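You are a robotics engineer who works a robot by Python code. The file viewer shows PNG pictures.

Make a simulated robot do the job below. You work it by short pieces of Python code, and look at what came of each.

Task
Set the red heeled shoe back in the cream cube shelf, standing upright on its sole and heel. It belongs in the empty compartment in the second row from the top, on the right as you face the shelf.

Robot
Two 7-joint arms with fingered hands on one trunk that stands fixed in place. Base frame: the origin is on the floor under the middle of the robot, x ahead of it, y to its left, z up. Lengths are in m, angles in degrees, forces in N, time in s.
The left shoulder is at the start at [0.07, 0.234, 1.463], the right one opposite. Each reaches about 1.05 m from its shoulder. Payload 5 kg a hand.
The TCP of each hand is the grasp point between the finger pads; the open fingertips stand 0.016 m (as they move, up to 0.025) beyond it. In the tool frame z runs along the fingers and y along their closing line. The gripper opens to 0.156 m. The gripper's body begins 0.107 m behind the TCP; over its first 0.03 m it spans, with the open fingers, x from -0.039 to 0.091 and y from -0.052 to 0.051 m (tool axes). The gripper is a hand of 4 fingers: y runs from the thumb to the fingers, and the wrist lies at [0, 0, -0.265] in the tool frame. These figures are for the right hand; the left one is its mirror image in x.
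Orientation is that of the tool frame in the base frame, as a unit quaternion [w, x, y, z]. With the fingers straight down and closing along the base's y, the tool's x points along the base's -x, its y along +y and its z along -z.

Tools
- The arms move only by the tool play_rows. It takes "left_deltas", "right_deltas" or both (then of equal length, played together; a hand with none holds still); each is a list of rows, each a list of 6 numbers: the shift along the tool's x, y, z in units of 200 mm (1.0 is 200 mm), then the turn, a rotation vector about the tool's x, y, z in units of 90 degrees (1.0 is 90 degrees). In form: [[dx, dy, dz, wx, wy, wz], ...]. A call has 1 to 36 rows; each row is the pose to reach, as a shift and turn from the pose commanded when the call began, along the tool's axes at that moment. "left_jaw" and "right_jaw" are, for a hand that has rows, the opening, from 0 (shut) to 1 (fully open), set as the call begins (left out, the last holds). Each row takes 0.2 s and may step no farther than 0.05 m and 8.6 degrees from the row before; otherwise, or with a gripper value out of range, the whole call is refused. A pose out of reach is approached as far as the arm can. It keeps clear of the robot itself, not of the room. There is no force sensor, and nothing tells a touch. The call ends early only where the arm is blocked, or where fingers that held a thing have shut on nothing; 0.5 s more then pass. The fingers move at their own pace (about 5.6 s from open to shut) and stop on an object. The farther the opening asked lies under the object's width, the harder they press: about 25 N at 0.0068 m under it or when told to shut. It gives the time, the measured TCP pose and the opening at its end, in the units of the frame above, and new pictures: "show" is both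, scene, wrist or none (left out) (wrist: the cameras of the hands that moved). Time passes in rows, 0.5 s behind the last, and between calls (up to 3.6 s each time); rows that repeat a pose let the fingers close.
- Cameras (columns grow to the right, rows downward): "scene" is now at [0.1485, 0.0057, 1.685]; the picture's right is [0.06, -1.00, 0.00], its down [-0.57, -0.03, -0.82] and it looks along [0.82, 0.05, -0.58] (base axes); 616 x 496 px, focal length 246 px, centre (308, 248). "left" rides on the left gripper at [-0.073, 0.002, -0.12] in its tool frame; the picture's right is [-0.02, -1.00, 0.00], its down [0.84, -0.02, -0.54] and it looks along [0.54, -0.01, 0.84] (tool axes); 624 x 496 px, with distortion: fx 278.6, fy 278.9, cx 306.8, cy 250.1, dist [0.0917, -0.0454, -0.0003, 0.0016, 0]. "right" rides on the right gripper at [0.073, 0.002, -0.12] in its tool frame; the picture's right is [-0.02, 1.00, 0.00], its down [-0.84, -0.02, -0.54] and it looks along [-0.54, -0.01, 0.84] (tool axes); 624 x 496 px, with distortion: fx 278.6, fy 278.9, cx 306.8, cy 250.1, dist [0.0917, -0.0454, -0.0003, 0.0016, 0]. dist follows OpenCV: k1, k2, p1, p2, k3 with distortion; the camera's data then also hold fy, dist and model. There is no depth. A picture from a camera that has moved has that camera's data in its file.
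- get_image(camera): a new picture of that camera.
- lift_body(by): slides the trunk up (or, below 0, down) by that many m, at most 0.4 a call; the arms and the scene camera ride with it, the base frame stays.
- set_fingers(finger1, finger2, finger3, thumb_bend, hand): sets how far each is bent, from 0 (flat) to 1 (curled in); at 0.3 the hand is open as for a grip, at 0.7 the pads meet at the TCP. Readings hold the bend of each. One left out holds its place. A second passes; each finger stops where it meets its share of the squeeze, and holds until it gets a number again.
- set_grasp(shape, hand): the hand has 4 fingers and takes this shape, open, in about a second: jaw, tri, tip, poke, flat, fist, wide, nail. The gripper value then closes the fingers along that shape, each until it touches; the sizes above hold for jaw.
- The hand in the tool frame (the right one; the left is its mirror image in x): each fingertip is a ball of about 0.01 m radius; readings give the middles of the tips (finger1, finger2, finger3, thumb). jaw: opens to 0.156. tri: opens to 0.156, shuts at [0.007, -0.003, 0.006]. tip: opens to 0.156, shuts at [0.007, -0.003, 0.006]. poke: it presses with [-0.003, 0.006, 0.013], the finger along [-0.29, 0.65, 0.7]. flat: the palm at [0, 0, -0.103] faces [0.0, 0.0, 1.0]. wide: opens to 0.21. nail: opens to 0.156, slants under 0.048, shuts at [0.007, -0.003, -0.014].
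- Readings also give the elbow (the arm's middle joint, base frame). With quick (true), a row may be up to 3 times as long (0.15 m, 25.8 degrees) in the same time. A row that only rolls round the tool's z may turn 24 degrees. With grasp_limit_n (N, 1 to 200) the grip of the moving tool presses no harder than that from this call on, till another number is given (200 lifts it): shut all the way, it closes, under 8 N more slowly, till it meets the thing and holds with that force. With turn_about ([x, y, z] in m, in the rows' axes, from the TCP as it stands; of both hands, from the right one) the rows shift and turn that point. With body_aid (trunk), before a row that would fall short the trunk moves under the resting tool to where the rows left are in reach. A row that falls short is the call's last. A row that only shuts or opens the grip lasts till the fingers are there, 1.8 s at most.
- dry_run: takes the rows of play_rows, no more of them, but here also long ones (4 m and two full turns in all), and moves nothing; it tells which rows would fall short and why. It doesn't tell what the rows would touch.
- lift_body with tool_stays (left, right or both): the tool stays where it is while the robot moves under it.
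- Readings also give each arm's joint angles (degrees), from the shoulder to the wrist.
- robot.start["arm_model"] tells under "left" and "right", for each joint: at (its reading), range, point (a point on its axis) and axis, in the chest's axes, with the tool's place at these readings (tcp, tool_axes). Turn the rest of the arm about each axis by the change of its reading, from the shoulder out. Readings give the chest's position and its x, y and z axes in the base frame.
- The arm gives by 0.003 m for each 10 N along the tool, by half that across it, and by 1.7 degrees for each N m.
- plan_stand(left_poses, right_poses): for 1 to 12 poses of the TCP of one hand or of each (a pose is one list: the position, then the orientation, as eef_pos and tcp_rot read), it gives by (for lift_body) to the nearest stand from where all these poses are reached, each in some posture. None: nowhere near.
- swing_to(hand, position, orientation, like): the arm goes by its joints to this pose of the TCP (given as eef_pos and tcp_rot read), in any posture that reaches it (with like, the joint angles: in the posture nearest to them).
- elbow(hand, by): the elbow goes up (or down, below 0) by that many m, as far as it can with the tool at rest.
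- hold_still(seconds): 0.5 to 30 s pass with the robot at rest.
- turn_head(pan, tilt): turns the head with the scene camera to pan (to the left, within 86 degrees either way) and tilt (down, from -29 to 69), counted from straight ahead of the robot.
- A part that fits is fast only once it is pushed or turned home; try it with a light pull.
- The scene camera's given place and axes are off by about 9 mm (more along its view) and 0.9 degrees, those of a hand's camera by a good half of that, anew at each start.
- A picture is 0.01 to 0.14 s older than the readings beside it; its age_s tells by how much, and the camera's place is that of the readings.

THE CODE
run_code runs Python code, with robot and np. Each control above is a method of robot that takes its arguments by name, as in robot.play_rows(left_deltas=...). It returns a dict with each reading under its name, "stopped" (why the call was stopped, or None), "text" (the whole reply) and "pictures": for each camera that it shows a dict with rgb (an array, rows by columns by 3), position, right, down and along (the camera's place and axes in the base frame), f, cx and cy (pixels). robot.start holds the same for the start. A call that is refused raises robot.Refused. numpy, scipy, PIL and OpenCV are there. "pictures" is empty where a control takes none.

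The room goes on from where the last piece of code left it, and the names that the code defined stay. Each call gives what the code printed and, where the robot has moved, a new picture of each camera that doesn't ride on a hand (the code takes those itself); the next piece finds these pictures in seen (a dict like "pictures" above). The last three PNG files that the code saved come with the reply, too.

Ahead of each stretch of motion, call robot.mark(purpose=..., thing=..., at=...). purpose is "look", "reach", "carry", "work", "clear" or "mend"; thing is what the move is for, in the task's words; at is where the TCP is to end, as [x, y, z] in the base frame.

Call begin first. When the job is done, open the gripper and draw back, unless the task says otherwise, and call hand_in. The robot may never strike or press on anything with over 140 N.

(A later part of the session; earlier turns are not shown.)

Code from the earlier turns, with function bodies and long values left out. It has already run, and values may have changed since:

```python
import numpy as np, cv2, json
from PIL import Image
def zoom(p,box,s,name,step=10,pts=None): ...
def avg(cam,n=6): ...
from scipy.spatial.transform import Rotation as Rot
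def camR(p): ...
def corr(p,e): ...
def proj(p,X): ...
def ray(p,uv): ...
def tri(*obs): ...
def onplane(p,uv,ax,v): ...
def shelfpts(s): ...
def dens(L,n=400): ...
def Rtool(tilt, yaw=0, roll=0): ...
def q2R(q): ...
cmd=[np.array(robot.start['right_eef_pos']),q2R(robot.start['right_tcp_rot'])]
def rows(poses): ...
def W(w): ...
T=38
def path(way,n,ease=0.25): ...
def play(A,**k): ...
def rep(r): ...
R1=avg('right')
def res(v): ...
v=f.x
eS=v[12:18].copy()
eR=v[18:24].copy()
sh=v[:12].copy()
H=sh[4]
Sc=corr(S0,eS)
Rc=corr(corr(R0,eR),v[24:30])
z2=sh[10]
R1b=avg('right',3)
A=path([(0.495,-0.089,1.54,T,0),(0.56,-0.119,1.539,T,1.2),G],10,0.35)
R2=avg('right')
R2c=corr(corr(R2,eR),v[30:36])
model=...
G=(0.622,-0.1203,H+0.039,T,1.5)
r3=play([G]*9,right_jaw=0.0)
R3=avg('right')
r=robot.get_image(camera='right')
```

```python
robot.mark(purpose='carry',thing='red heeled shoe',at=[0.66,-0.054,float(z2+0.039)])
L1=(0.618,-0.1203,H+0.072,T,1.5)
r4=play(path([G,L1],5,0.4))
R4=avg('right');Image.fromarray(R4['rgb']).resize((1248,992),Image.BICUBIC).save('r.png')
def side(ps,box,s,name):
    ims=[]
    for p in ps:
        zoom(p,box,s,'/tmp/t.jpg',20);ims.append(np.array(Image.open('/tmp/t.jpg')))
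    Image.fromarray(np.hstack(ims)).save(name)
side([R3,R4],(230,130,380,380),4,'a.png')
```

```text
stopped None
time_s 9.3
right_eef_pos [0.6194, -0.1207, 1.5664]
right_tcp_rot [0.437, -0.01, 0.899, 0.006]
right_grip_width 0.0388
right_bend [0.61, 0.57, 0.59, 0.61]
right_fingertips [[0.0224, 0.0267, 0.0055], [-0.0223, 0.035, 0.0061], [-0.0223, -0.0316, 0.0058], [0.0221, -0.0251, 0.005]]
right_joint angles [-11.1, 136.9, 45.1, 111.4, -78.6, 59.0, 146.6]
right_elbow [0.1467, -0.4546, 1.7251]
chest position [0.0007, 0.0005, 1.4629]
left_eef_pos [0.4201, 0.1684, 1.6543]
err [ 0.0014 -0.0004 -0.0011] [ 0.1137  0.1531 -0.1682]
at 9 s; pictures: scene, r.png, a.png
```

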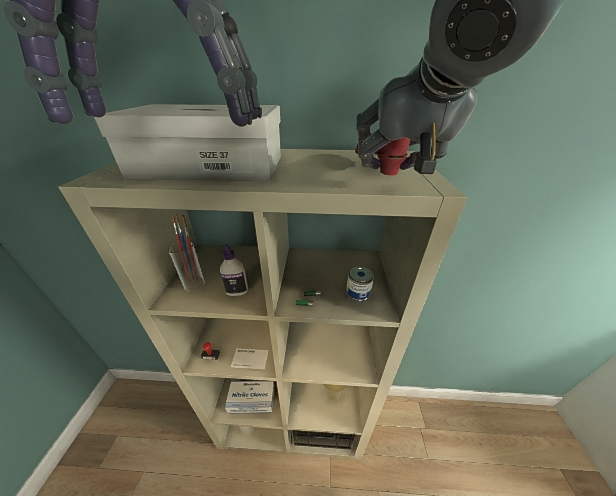

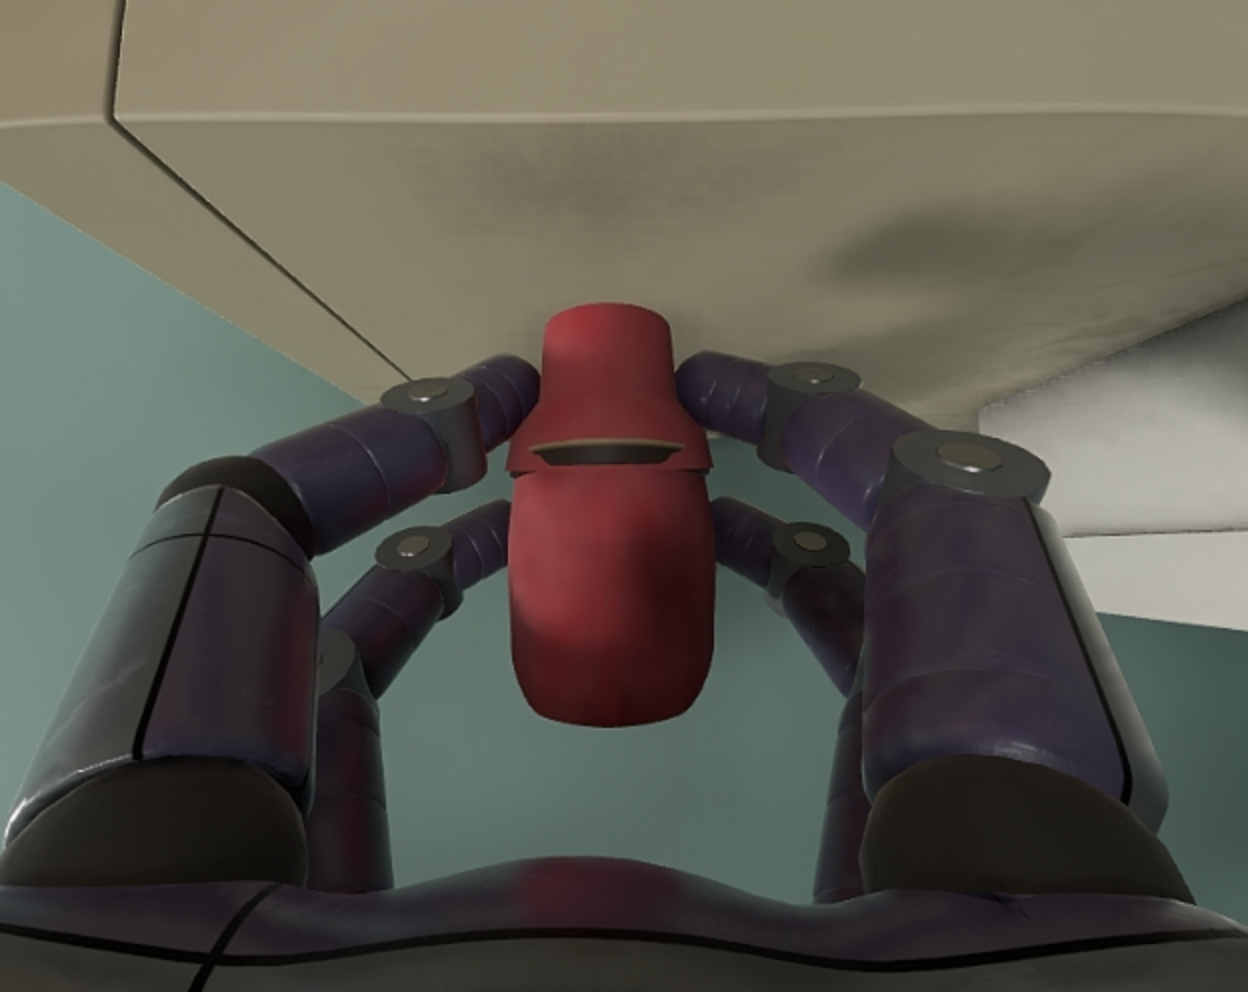

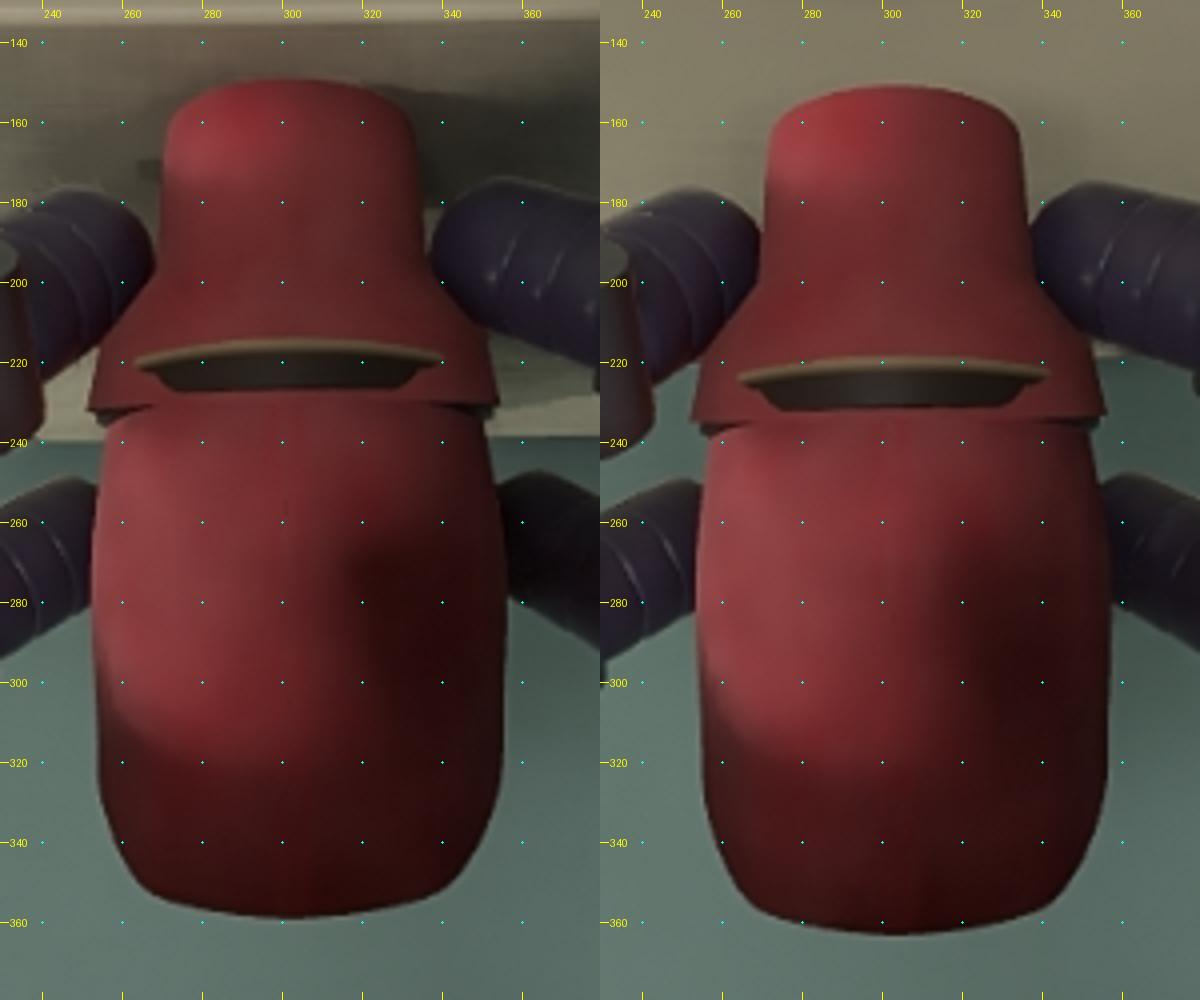

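```python
B=(0.40,-0.21,1.575,T,50)
A=path([L1,(0.54,-0.14,1.575,T,15),(0.47,-0.175,1.575,T,33),B],16,0.35)
d=robot.dry_run(right_deltas=rows([W(a) for a in A]));print(d['text'])
if 'every row' in d['text']:
    r5=play(A)
    R5=avg('right');S5=avg('scene');Image.fromarray(R5['rgb']).resize((1248,992),Image.BICUBIC).save('r.png')
    side([R4,R5],(230,130,380,380),4,'a.png')
    # shoe points in the tool frame as gripped
    shoe=np.array([[0.5971,-0.1205,H],[0.587,-0.1205,H+.034],[0.592,-0.1205,H+.0886],[0.7618,-0.0764,H+.003],[0.837,-0.115,H+.015],[0.777,-0.116,H+.027],[0.636,-0.0935,H+.068],[0.664,-0.091,H+.053],[0.693,-0.089,H+.040],[0.721,-0.088,H+.033]])
    shoeT=(shoe-r3['right_eef_pos'])@q2R(r3['right_tcp_rot'])
    now=shoeT@q2R(r5['right_tcp_rot']).T+r5['right_eef_pos'];print(now)
    zoom(S5,(320,100,560,260),5,'b.png',20,proj(corr(S5,eS),now))
```

```text
every row is in reach
right fingertips at the last pose, as now bent (base frame): [[0.375, -0.199, 1.553], [0.386, -0.174, 1.587], [0.437, -0.217, 1.587], [0.414, -0.233, 1.553]]
stopped None
time_s 12.8
right_eef_pos [0.4023, -0.2105, 1.5732]
right_tcp_rot [0.397, -0.379, 0.815, 0.184]
right_grip_width 0.0388
right_bend [0.62, 0.57, 0.59, 0.61]
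right_fingertips [[0.0224, 0.0267, 0.0055], [-0.0223, 0.035, 0.0061], [-0.0223, -0.0316, 0.0058], [0.0227, -0.0251, 0.0048]]
right_joint angles [4.5, 77.3, 46.6, 127.2, -59.9, 85.9, 85.6]
right_elbow [0.0971, -0.5802, 1.4112]
chest position [0.0005, 0.0001, 1.4633]
left_eef_pos [0.4199, 0.168, 1.6544]
err [ 0.0023 -0.0005 -0.0018] [-0.1013  0.0098 -0.1484]
[[ 0.3843 -0.229   1.536 ]
 [ 0.3776 -0.2364  1.57  ]
 [ 0.3809 -0.2325  1.6246]
 [ 0.4606 -0.0765  1.5383]
 [ 0.5394 -0.0459  1.5502]
 [ 0.5003 -0.0914  1.5624]
 [ 0.3899 -0.1817  1.6038]
 [ 0.4066 -0.1592  1.5887]
 [ 0.4244 -0.1362  1.5756]
 [ 0.4422 -0.1146  1.5685]]
at 13 s; pictures: scene, r.png, a.png, b.png
```

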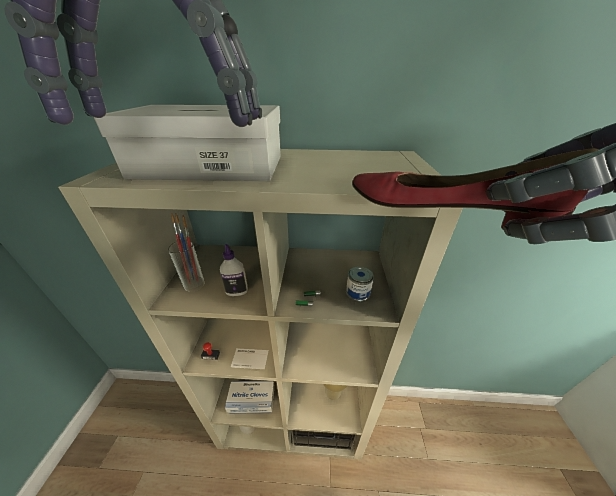

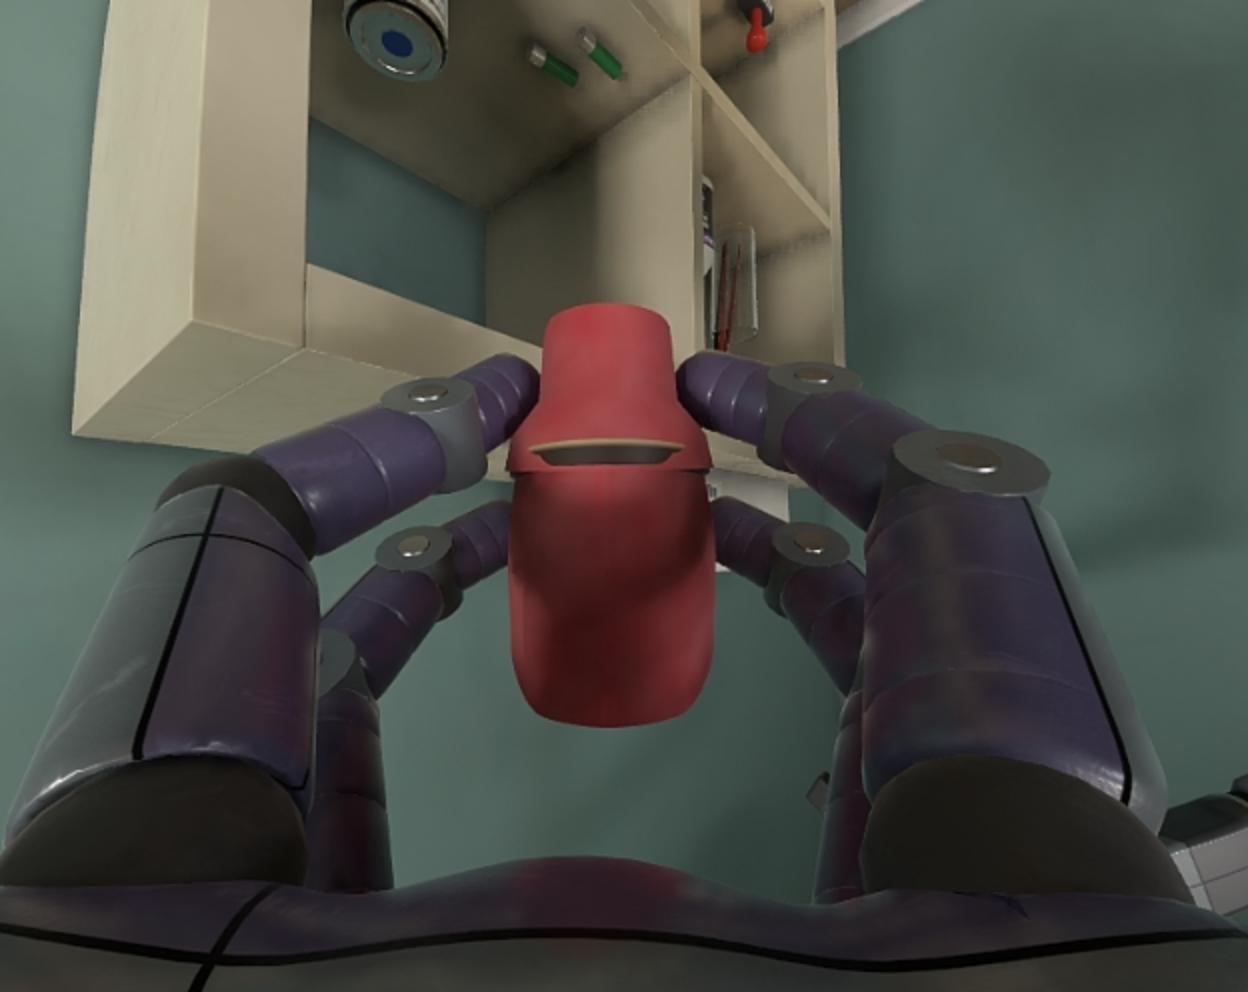

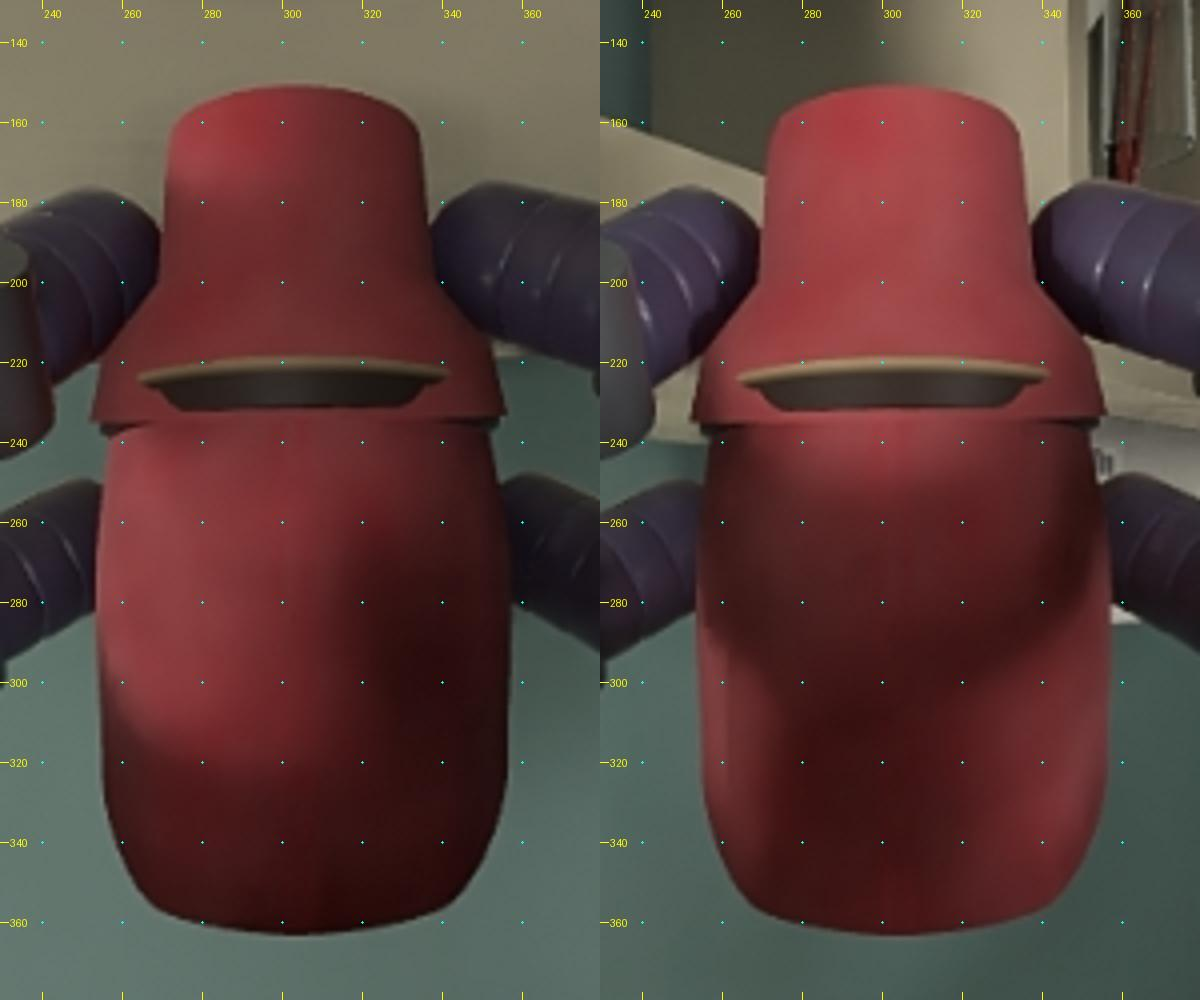

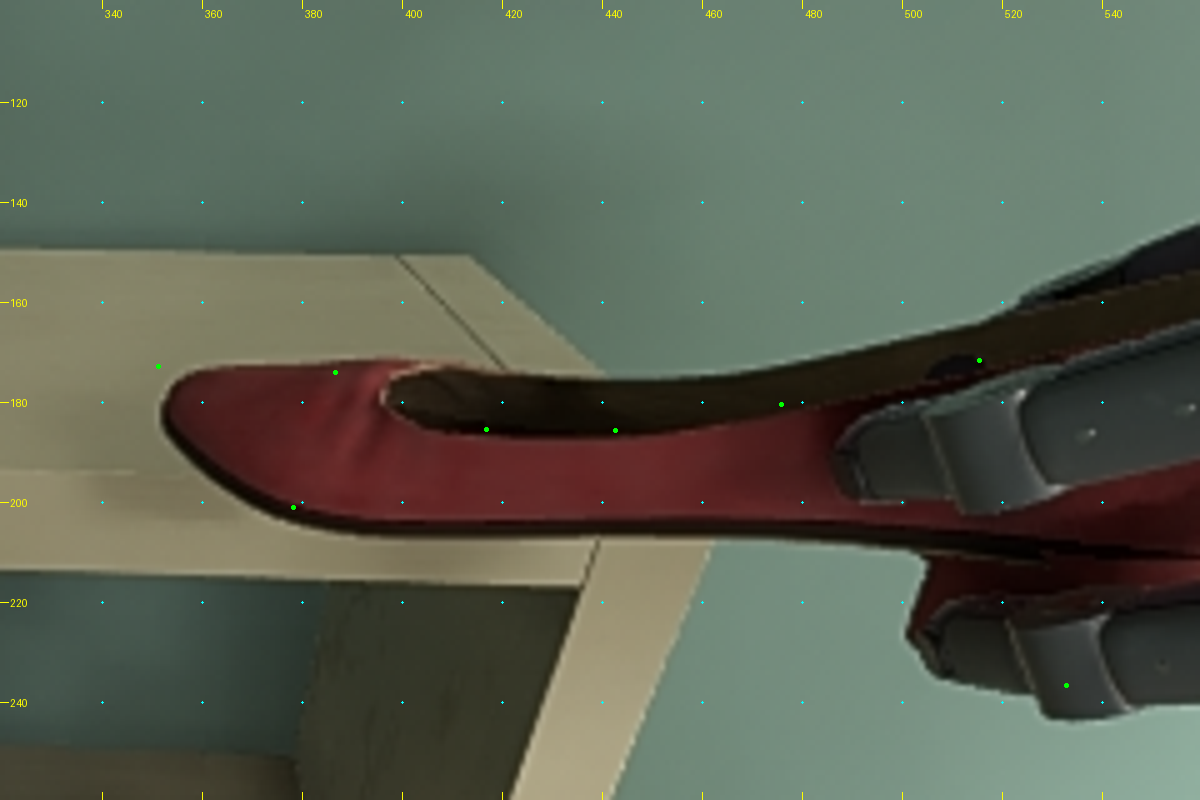

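```python
def ins(dz,z0):
    return [(0.40,-0.21,z0+dz,T,50),(0.47,-0.165,0.878+dz,T,33),(0.56,-0.10,0.868+dz,T,14),(0.645,-0.06,0.855+dz,T,2.5),(0.66,-0.058,0.838+dz,T,1.5)]
for dz in (0.69,0.62,0.4,0.0):
    wy=ins(dz,0.885)
    pre=[] if dz>0.68 else [B,(0.41,-0.26,(1.575+0.885+dz)/2,T,54)]
    A=list(path(pre+wy,28))+list(path([wy[-1],(0.5,-0.08,0.88+dz,T,6)],5))
    print(dz,robot.dry_run(right_deltas=rows([W(a) for a in A]))['text'])
print(onplane(Sc,(556,407),2,0),onplane(Rc,(60,70),2,0.7),onplane(Rc,(103,174),2,0))
```

```text
0.69 every row is in reach
right fingertips at the last pose, as now bent (base frame): [[0.49, -0.054, 1.548], [0.516, -0.044, 1.582], [0.523, -0.11, 1.582], [0.494, -0.106, 1.548]]
0.62 every row is in reach
right fingertips at the last pose, as now bent (base frame): [[0.49, -0.054, 1.478], [0.516, -0.044, 1.513], [0.523, -0.11, 1.513], [0.494, -0.106, 1.478]]
0.4 right hand would fall short: row 13, 14, 15, 16, 17, 18, 19, 20, 21, 22, 24, 25, 26, 27, 28, 29, 30, 31, 32, 33 (row 13: joint 4 at its end (1 is at the shoulder); short by 0.017 m and 2.0 degrees; the last pose is in reach with the trunk moved by -0.05 m; with body_aid the robot looks for a place from which the rows are in reach)
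right fingertips at the last pose, as now bent (base frame): [[0.49, -0.054, 1.258], [0.516, -0.044, 1.293], [0.523, -0.11, 1.293], [0.494, -0.106, 1.258]]
0.0 right hand would fall short: row 24, 25, 26, 27, 28, 29, 30, 31, 32, 33 (row 24: the arm would meet the robot's body; short by 0.038 m and 5.0 degrees; another posture of the arm reaches the last pose; with body_aid the robot looks for a place from which the rows are in reach)
right fingertips at the last pose, as now bent (base frame): [[0.49, -0.054, 0.858], [0.516, -0.044, 0.893], [0.523, -0.11, 0.892], [0.494, -0.106, 0.858]]
[ 0.8984 -1.5048  0.    ] [ 0.3469 -0.9796  0.7   ] [ 0.9062 -1.4953  0.    ]
at 13 s; pictures: scene
```

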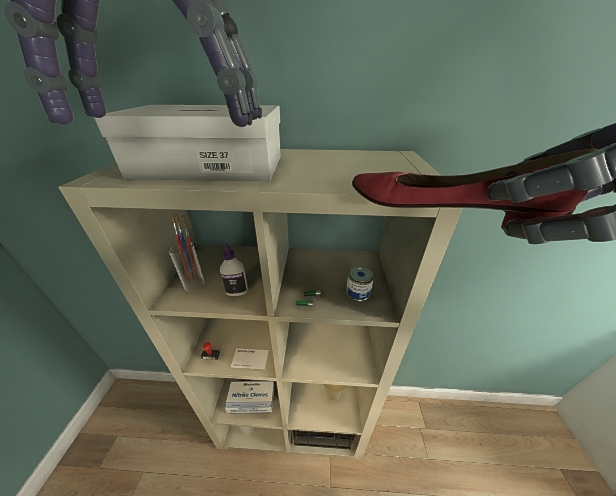

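```python
ra=robot.lift_body(by=-0.4);print(ra['stopped'],ra['right_eef_pos'],ra['right_grip_width'])
if ra['stopped'] is None and ra['right_grip_width']>0.03:
    r6=robot.lift_body(by=-0.26)
    cmd[0]=cmd[0]+[0,0,-0.66];rep(r6)
R6=avg('right');S6=avg('scene');Image.fromarray(R6['rgb']).resize((1248,992),Image.BICUBIC).save('r.png')
X0,Y0,psi,Wd,H,D,t,tt,b,z1,z2,z3=sh
cub=np.array([[x,y,z] for x in(0,D) for y in (t,Wd/2-b/2) for z in (z2,z2-b,z1-b)])@Rot.from_euler('z',psi).as_matrix().T+[X0,Y0,0]
zoom(S6,(230,0,480,260),4,'a.png',20,proj(corr(S6,eS),cub))
zoom(R6,(110,80,410,320),4,'b.png',20,proj(corr(R6,eR),cub))
```

```text
None [0.4021, -0.2088, 1.1737] 0.0388
stopped None
time_s 21.8
right_eef_pos [0.4008, -0.2096, 0.9146]
right_tcp_rot [0.396, -0.379, 0.816, 0.184]
right_grip_width 0.0388
right_bend [0.62, 0.57, 0.59, 0.61]
right_fingertips [[0.0224, 0.0267, 0.0055], [-0.0223, 0.035, 0.0061], [-0.0223, -0.0316, 0.0058], [0.0227, -0.0251, 0.0048]]
right_joint angles [2.5, 78.1, 48.6, 127.0, -59.3, 85.5, 85.5]
right_elbow [0.0953, -0.5821, 0.7564]
chest position [0.0002, -0.0011, 0.8022]
left_eef_pos [0.4201, 0.1681, 0.9961]
err [ 0.0008  0.0004 -0.0004] [-0.166   0.1487 -0.1706]
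at 22 s; pictures: scene, r.png, a.png, b.png
```

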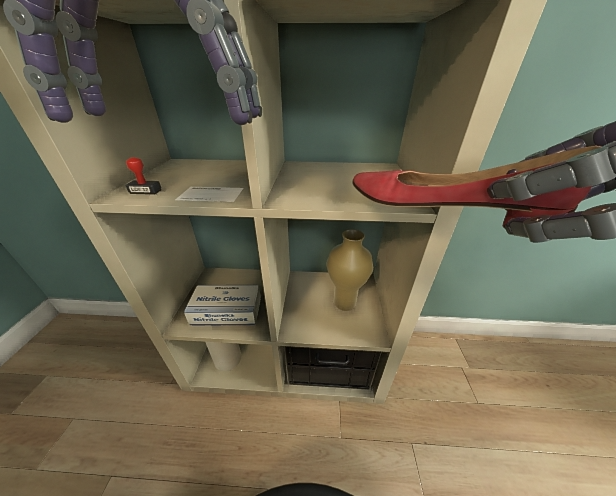

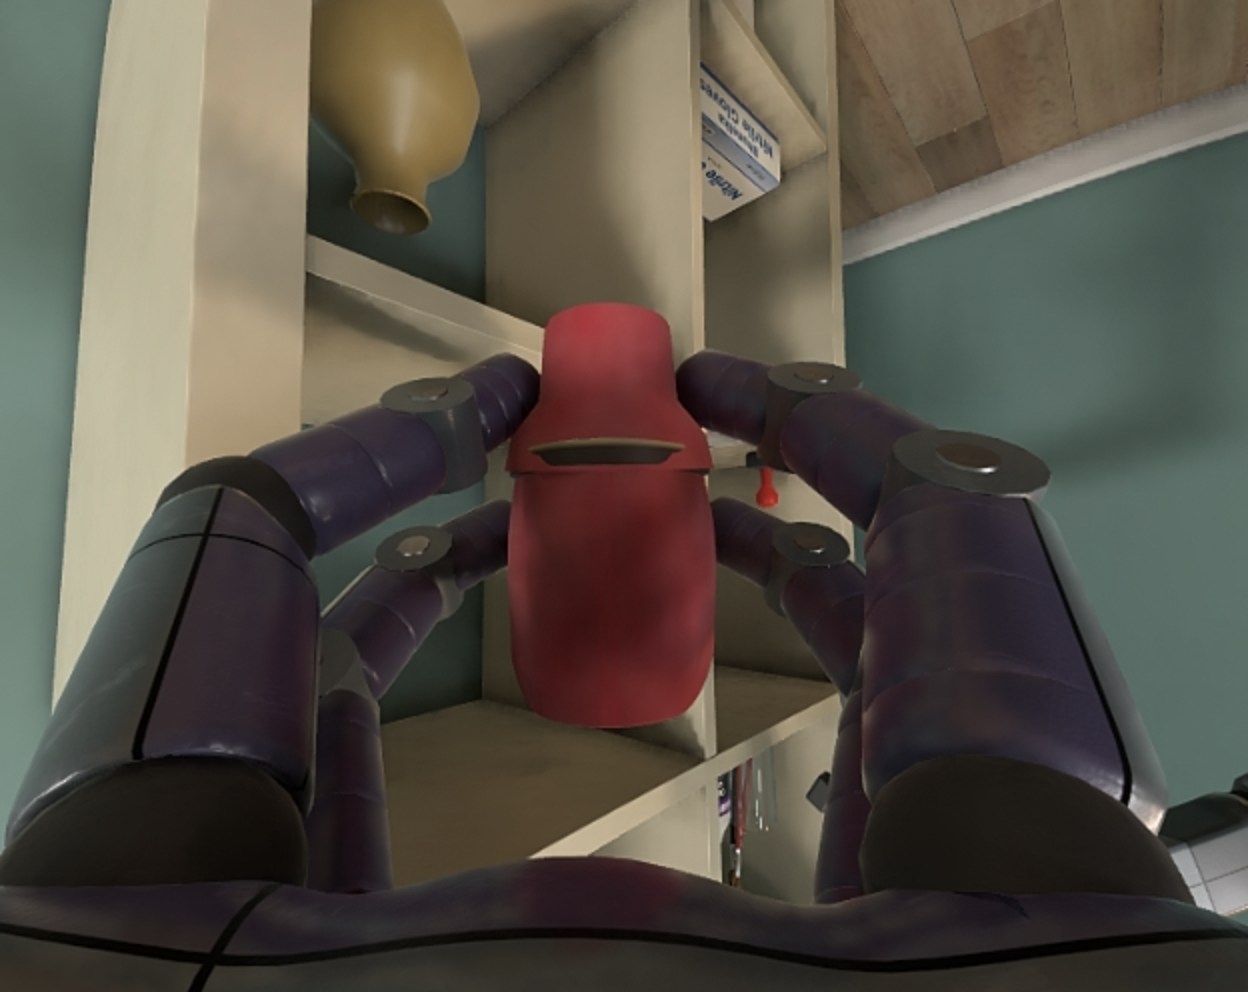

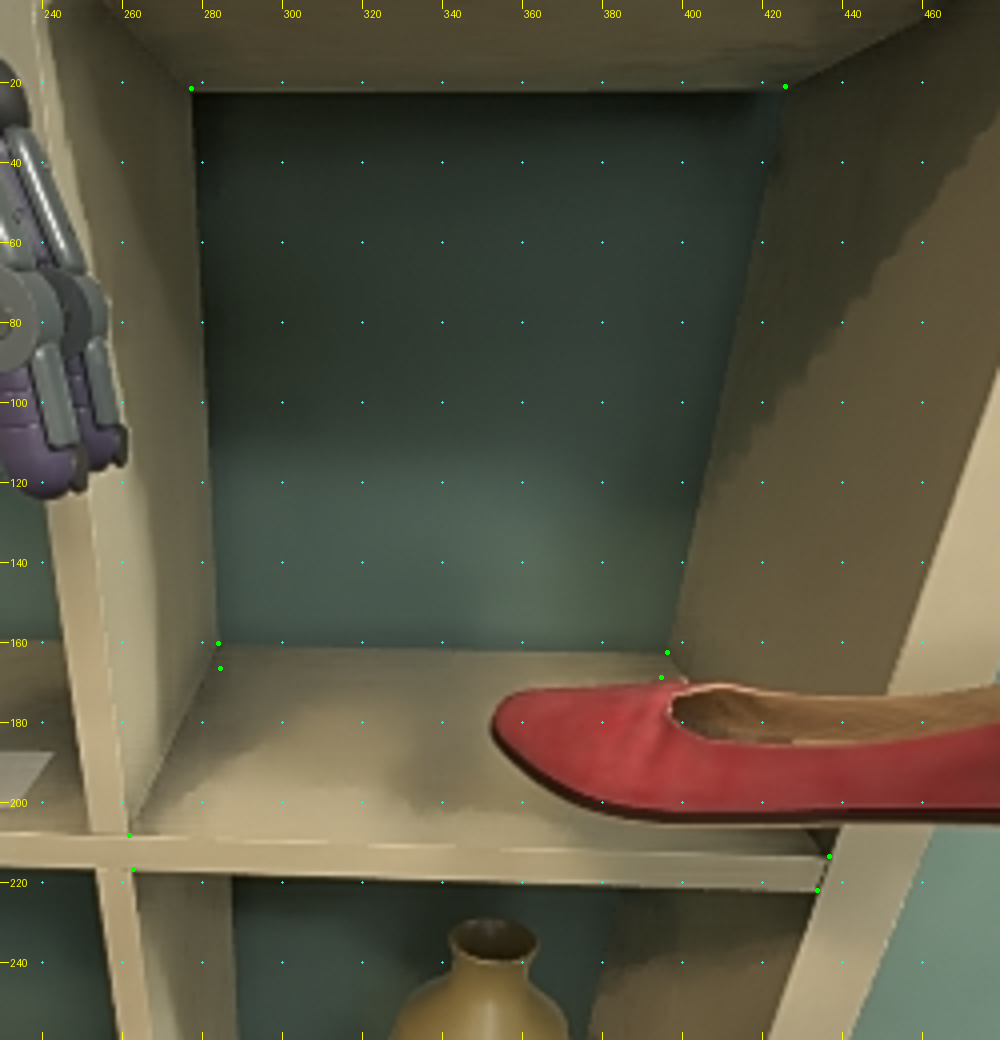

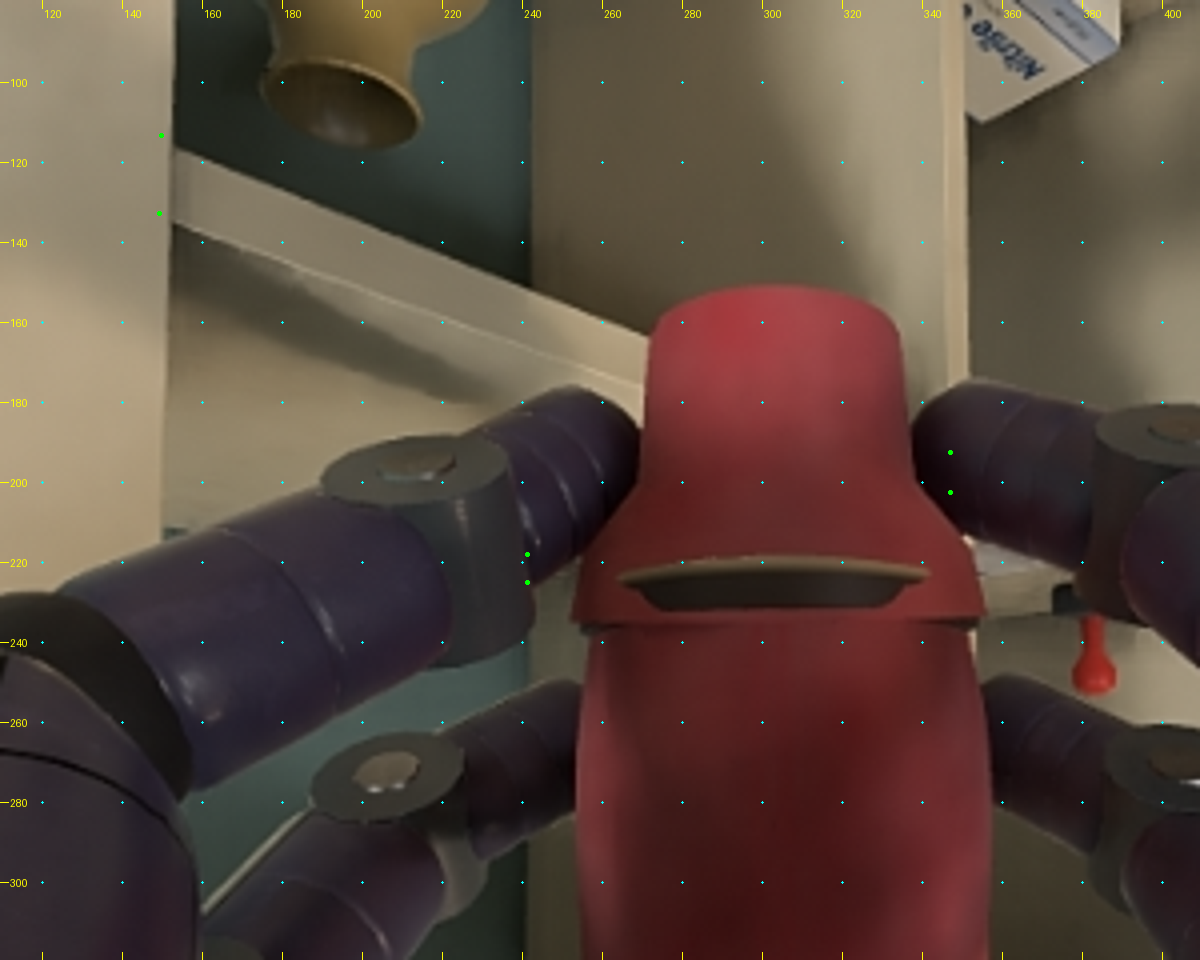

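```python
Hv=(0.659,-0.054,0.852,37.2,0)
A=path([(0.40,-0.21,0.915,T,50),(0.47,-0.16,0.898,T,33),(0.56,-0.095,0.878,37.6,13),(0.635,-0.059,0.862,37.2,2),Hv],18,0.35)
d=robot.dry_run(right_deltas=rows([W(a) for a in A]));print(d['text'])
if 'every row' in d['text']:
    r7=play(A)
    R7=avg('right');S7=avg('scene');Image.fromarray(R7['rgb']).resize((1248,992),Image.BICUBIC).save('r.png')
    edge=np.array([[0.5836,y,z] for y in(-0.12,-0.054,0.01) for z in (z2,z2-b)])
    zoom(S7,(230,60,480,260),4,'a.png',20,proj(corr(S7,eS),cub))
    zoom(R7,(160,0,460,260),4,'b.png',20,proj(corr(R7,eR),np.r_[cub,edge]))
```

```text
every row is in reach
right fingertips at the last pose, as now bent (base frame): [[0.653, -0.027, 0.83], [0.679, -0.019, 0.865], [0.679, -0.086, 0.865], [0.652, -0.079, 0.83]]
stopped None
time_s 25.9
right_eef_pos [0.6624, -0.0535, 0.8506]
right_tcp_rot [0.444, 0.003, 0.896, -0.001]
right_grip_width 0.0389
right_bend [0.62, 0.57, 0.59, 0.61]
right_fingertips [[0.0225, 0.0255, 0.0064], [-0.022, 0.0345, 0.0066], [-0.0223, -0.0316, 0.0058], [0.0227, -0.0251, 0.0048]]
right_joint angles [-31.3, 143.6, 60.0, 106.8, -93.1, 63.5, 160.1]
right_elbow [0.2419, -0.4222, 1.0476]
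chest position [0.0003, -0.001, 0.8023]
left_eef_pos [0.4191, 0.1684, 0.9944]
err [ 0.0034  0.0005 -0.0014] [ 0.0502  0.0799 -0.3589]
at 26 s; pictures: scene, r.png, a.png, b.png
```

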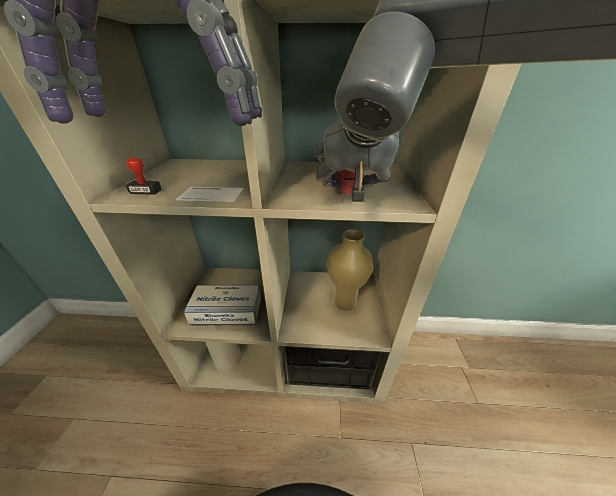

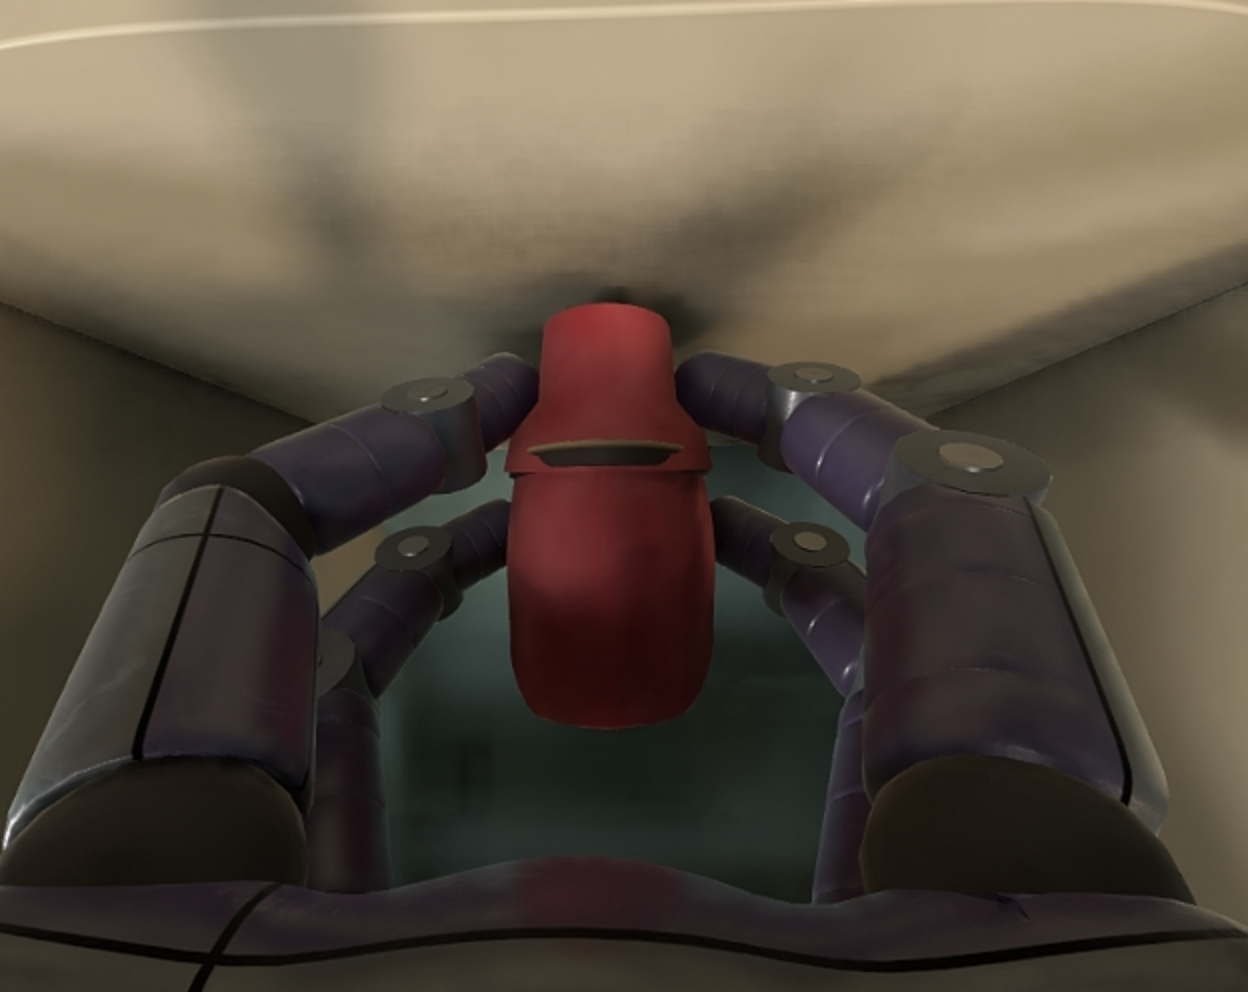

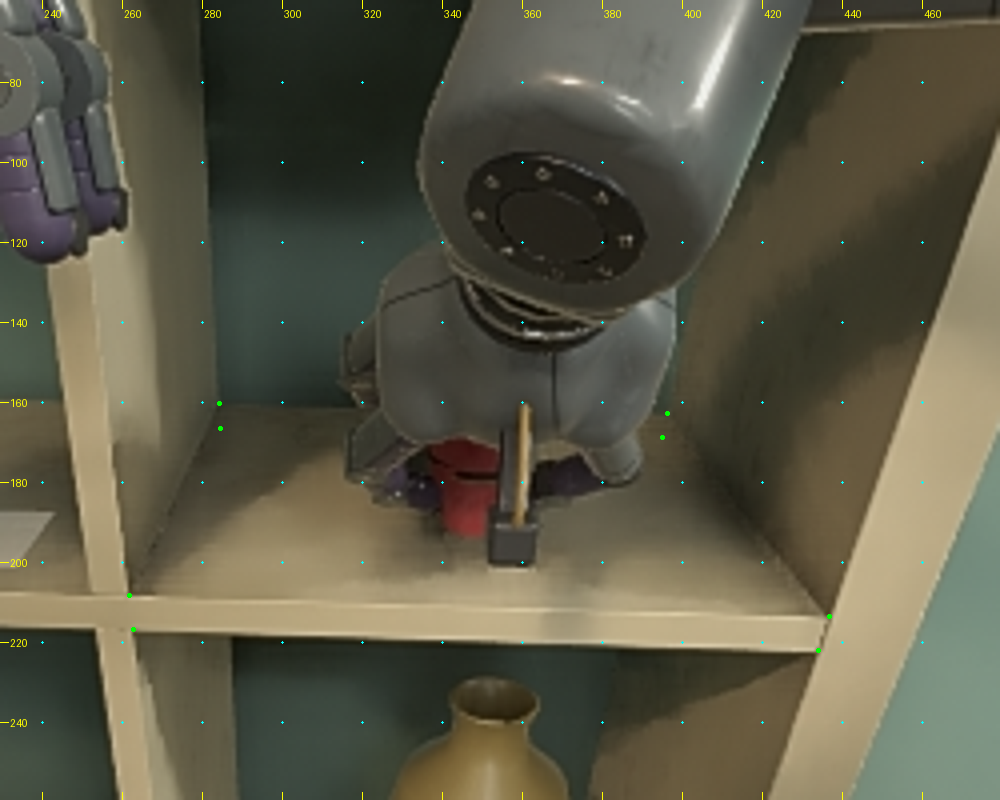

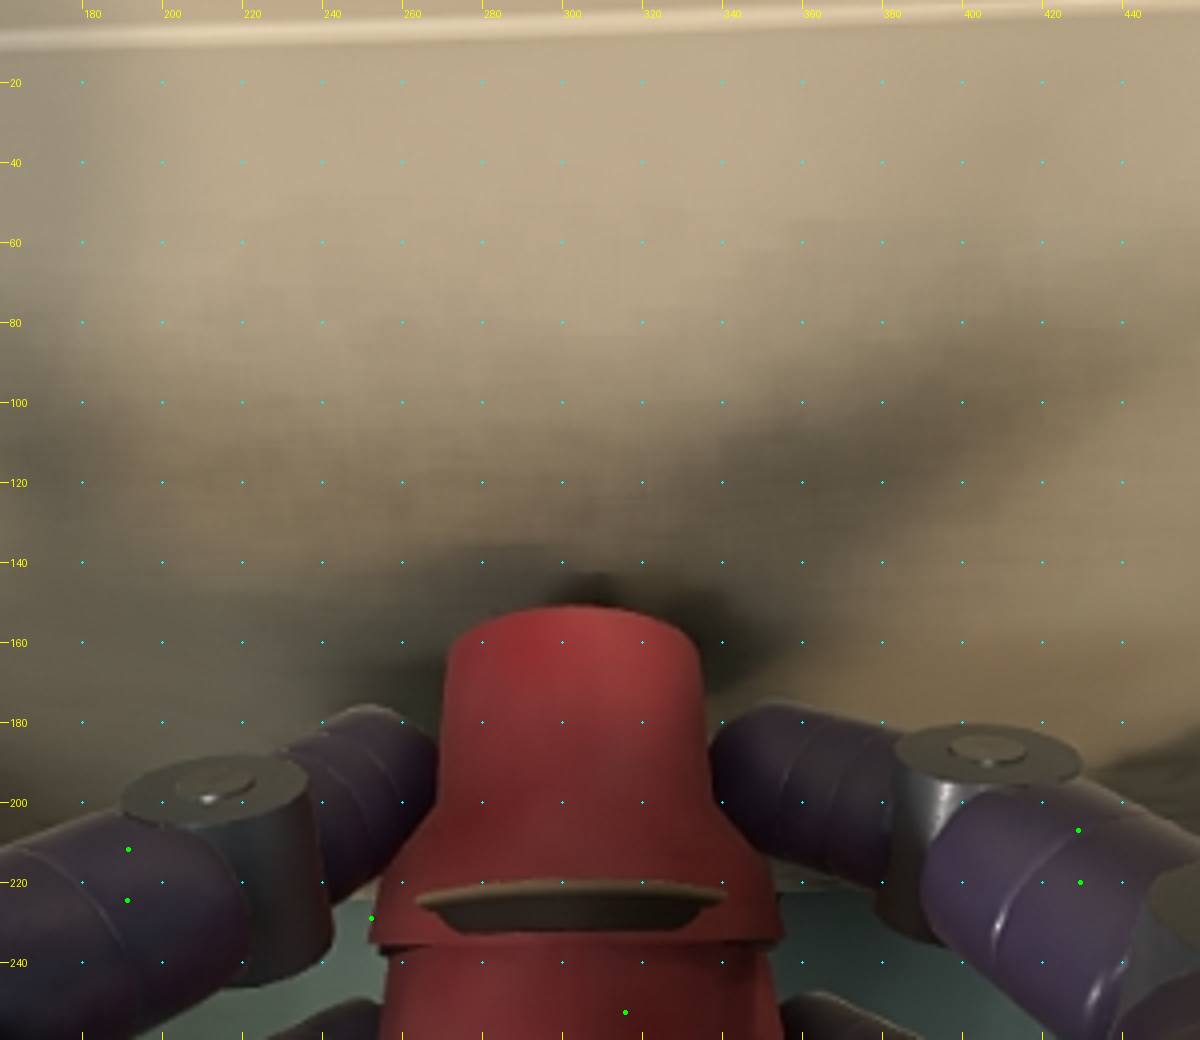

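```python
R7c=corr(R7,eR);R3c=corr(R3,eR)
print(R7['position'],R3['position'])
print('place: front',onplane(R7c,(304,6),0,.5836),'back',onplane(R7c,(365,222.5),0,.5836+D))
yr=Y0+t;yl=Y0+Wd/2-b/2
print([onplane(R7c,u,1,y) for u,y in [((0,150),yr),((155,210.5),yr),((467,207),yl),((622,141.5),yl)]])
print('pick: front',onplane(R3c,(304,132.5),0,.5833),'back',onplane(R3c,(365,238.5),0,.5833+D))
print('scene',onplane(corr(S7,eS),(340,210.7),0,.5836),onplane(corr(S7,eS),(300,161),0,.5836+D))
print(onplane(corr(R6,eR),(152.3,135),0,.583))
```

```text
[ 0.5225 -0.0514  0.8648] [ 0.483  -0.1216  1.5483]
place: front [ 0.5836 -0.0515  0.8017] back [0.9131 0.0255 0.8006]
[array([ 0.6662, -0.2225,  0.7996]), array([ 0.8187, -0.2225,  0.7998]), array([0.8218, 0.1165, 0.8023]), array([0.6697, 0.1165, 0.802 ])]
pick: front [ 0.5833 -0.1204  1.4964] back [ 0.9128 -0.0257  1.4977]
scene [ 0.5836 -0.0372  0.7997] [0.9131 0.067  0.7987]
[ 0.583  -0.2201  0.8006]
at 26 s; pictures: none, as the robot has not moved
```

```python
Pl=(0.659,-0.054,0.8370,37.4,0)
r8=play(path([Hv,Pl],5,0.45))
R8=avg('right');Image.fromarray(R8['rgb']).resize((1248,992),Image.BICUBIC).save('r.png')
side([R3,R7,R8],(230,120,380,380),3,'a.png')
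```

```text
stopped None
time_s 27.1
right_eef_pos [0.6609, -0.0538, 0.8369]
right_tcp_rot [0.445, 0.002, 0.895, -0.001]
right_grip_width 0.0389
right_bend [0.62, 0.57, 0.59, 0.61]
right_fingertips [[0.0225, 0.0255, 0.0064], [-0.022, 0.0345, 0.0066], [-0.0223, -0.0316, 0.0058], [0.0219, -0.0246, 0.0053]]
right_joint angles [-37.7, 141.1, 65.8, 108.2, -98.7, 67.1, 161.4]
right_elbow [0.2588, -0.4324, 1.0253]
chest position [0.0002, -0.001, 0.8023]
left_eef_pos [0.419, 0.1684, 0.9944]
err [ 0.0019  0.0002 -0.0001] [-0.0012 -0.2737 -0.2564]
at 27 s; pictures: scene, r.png, a.png
```

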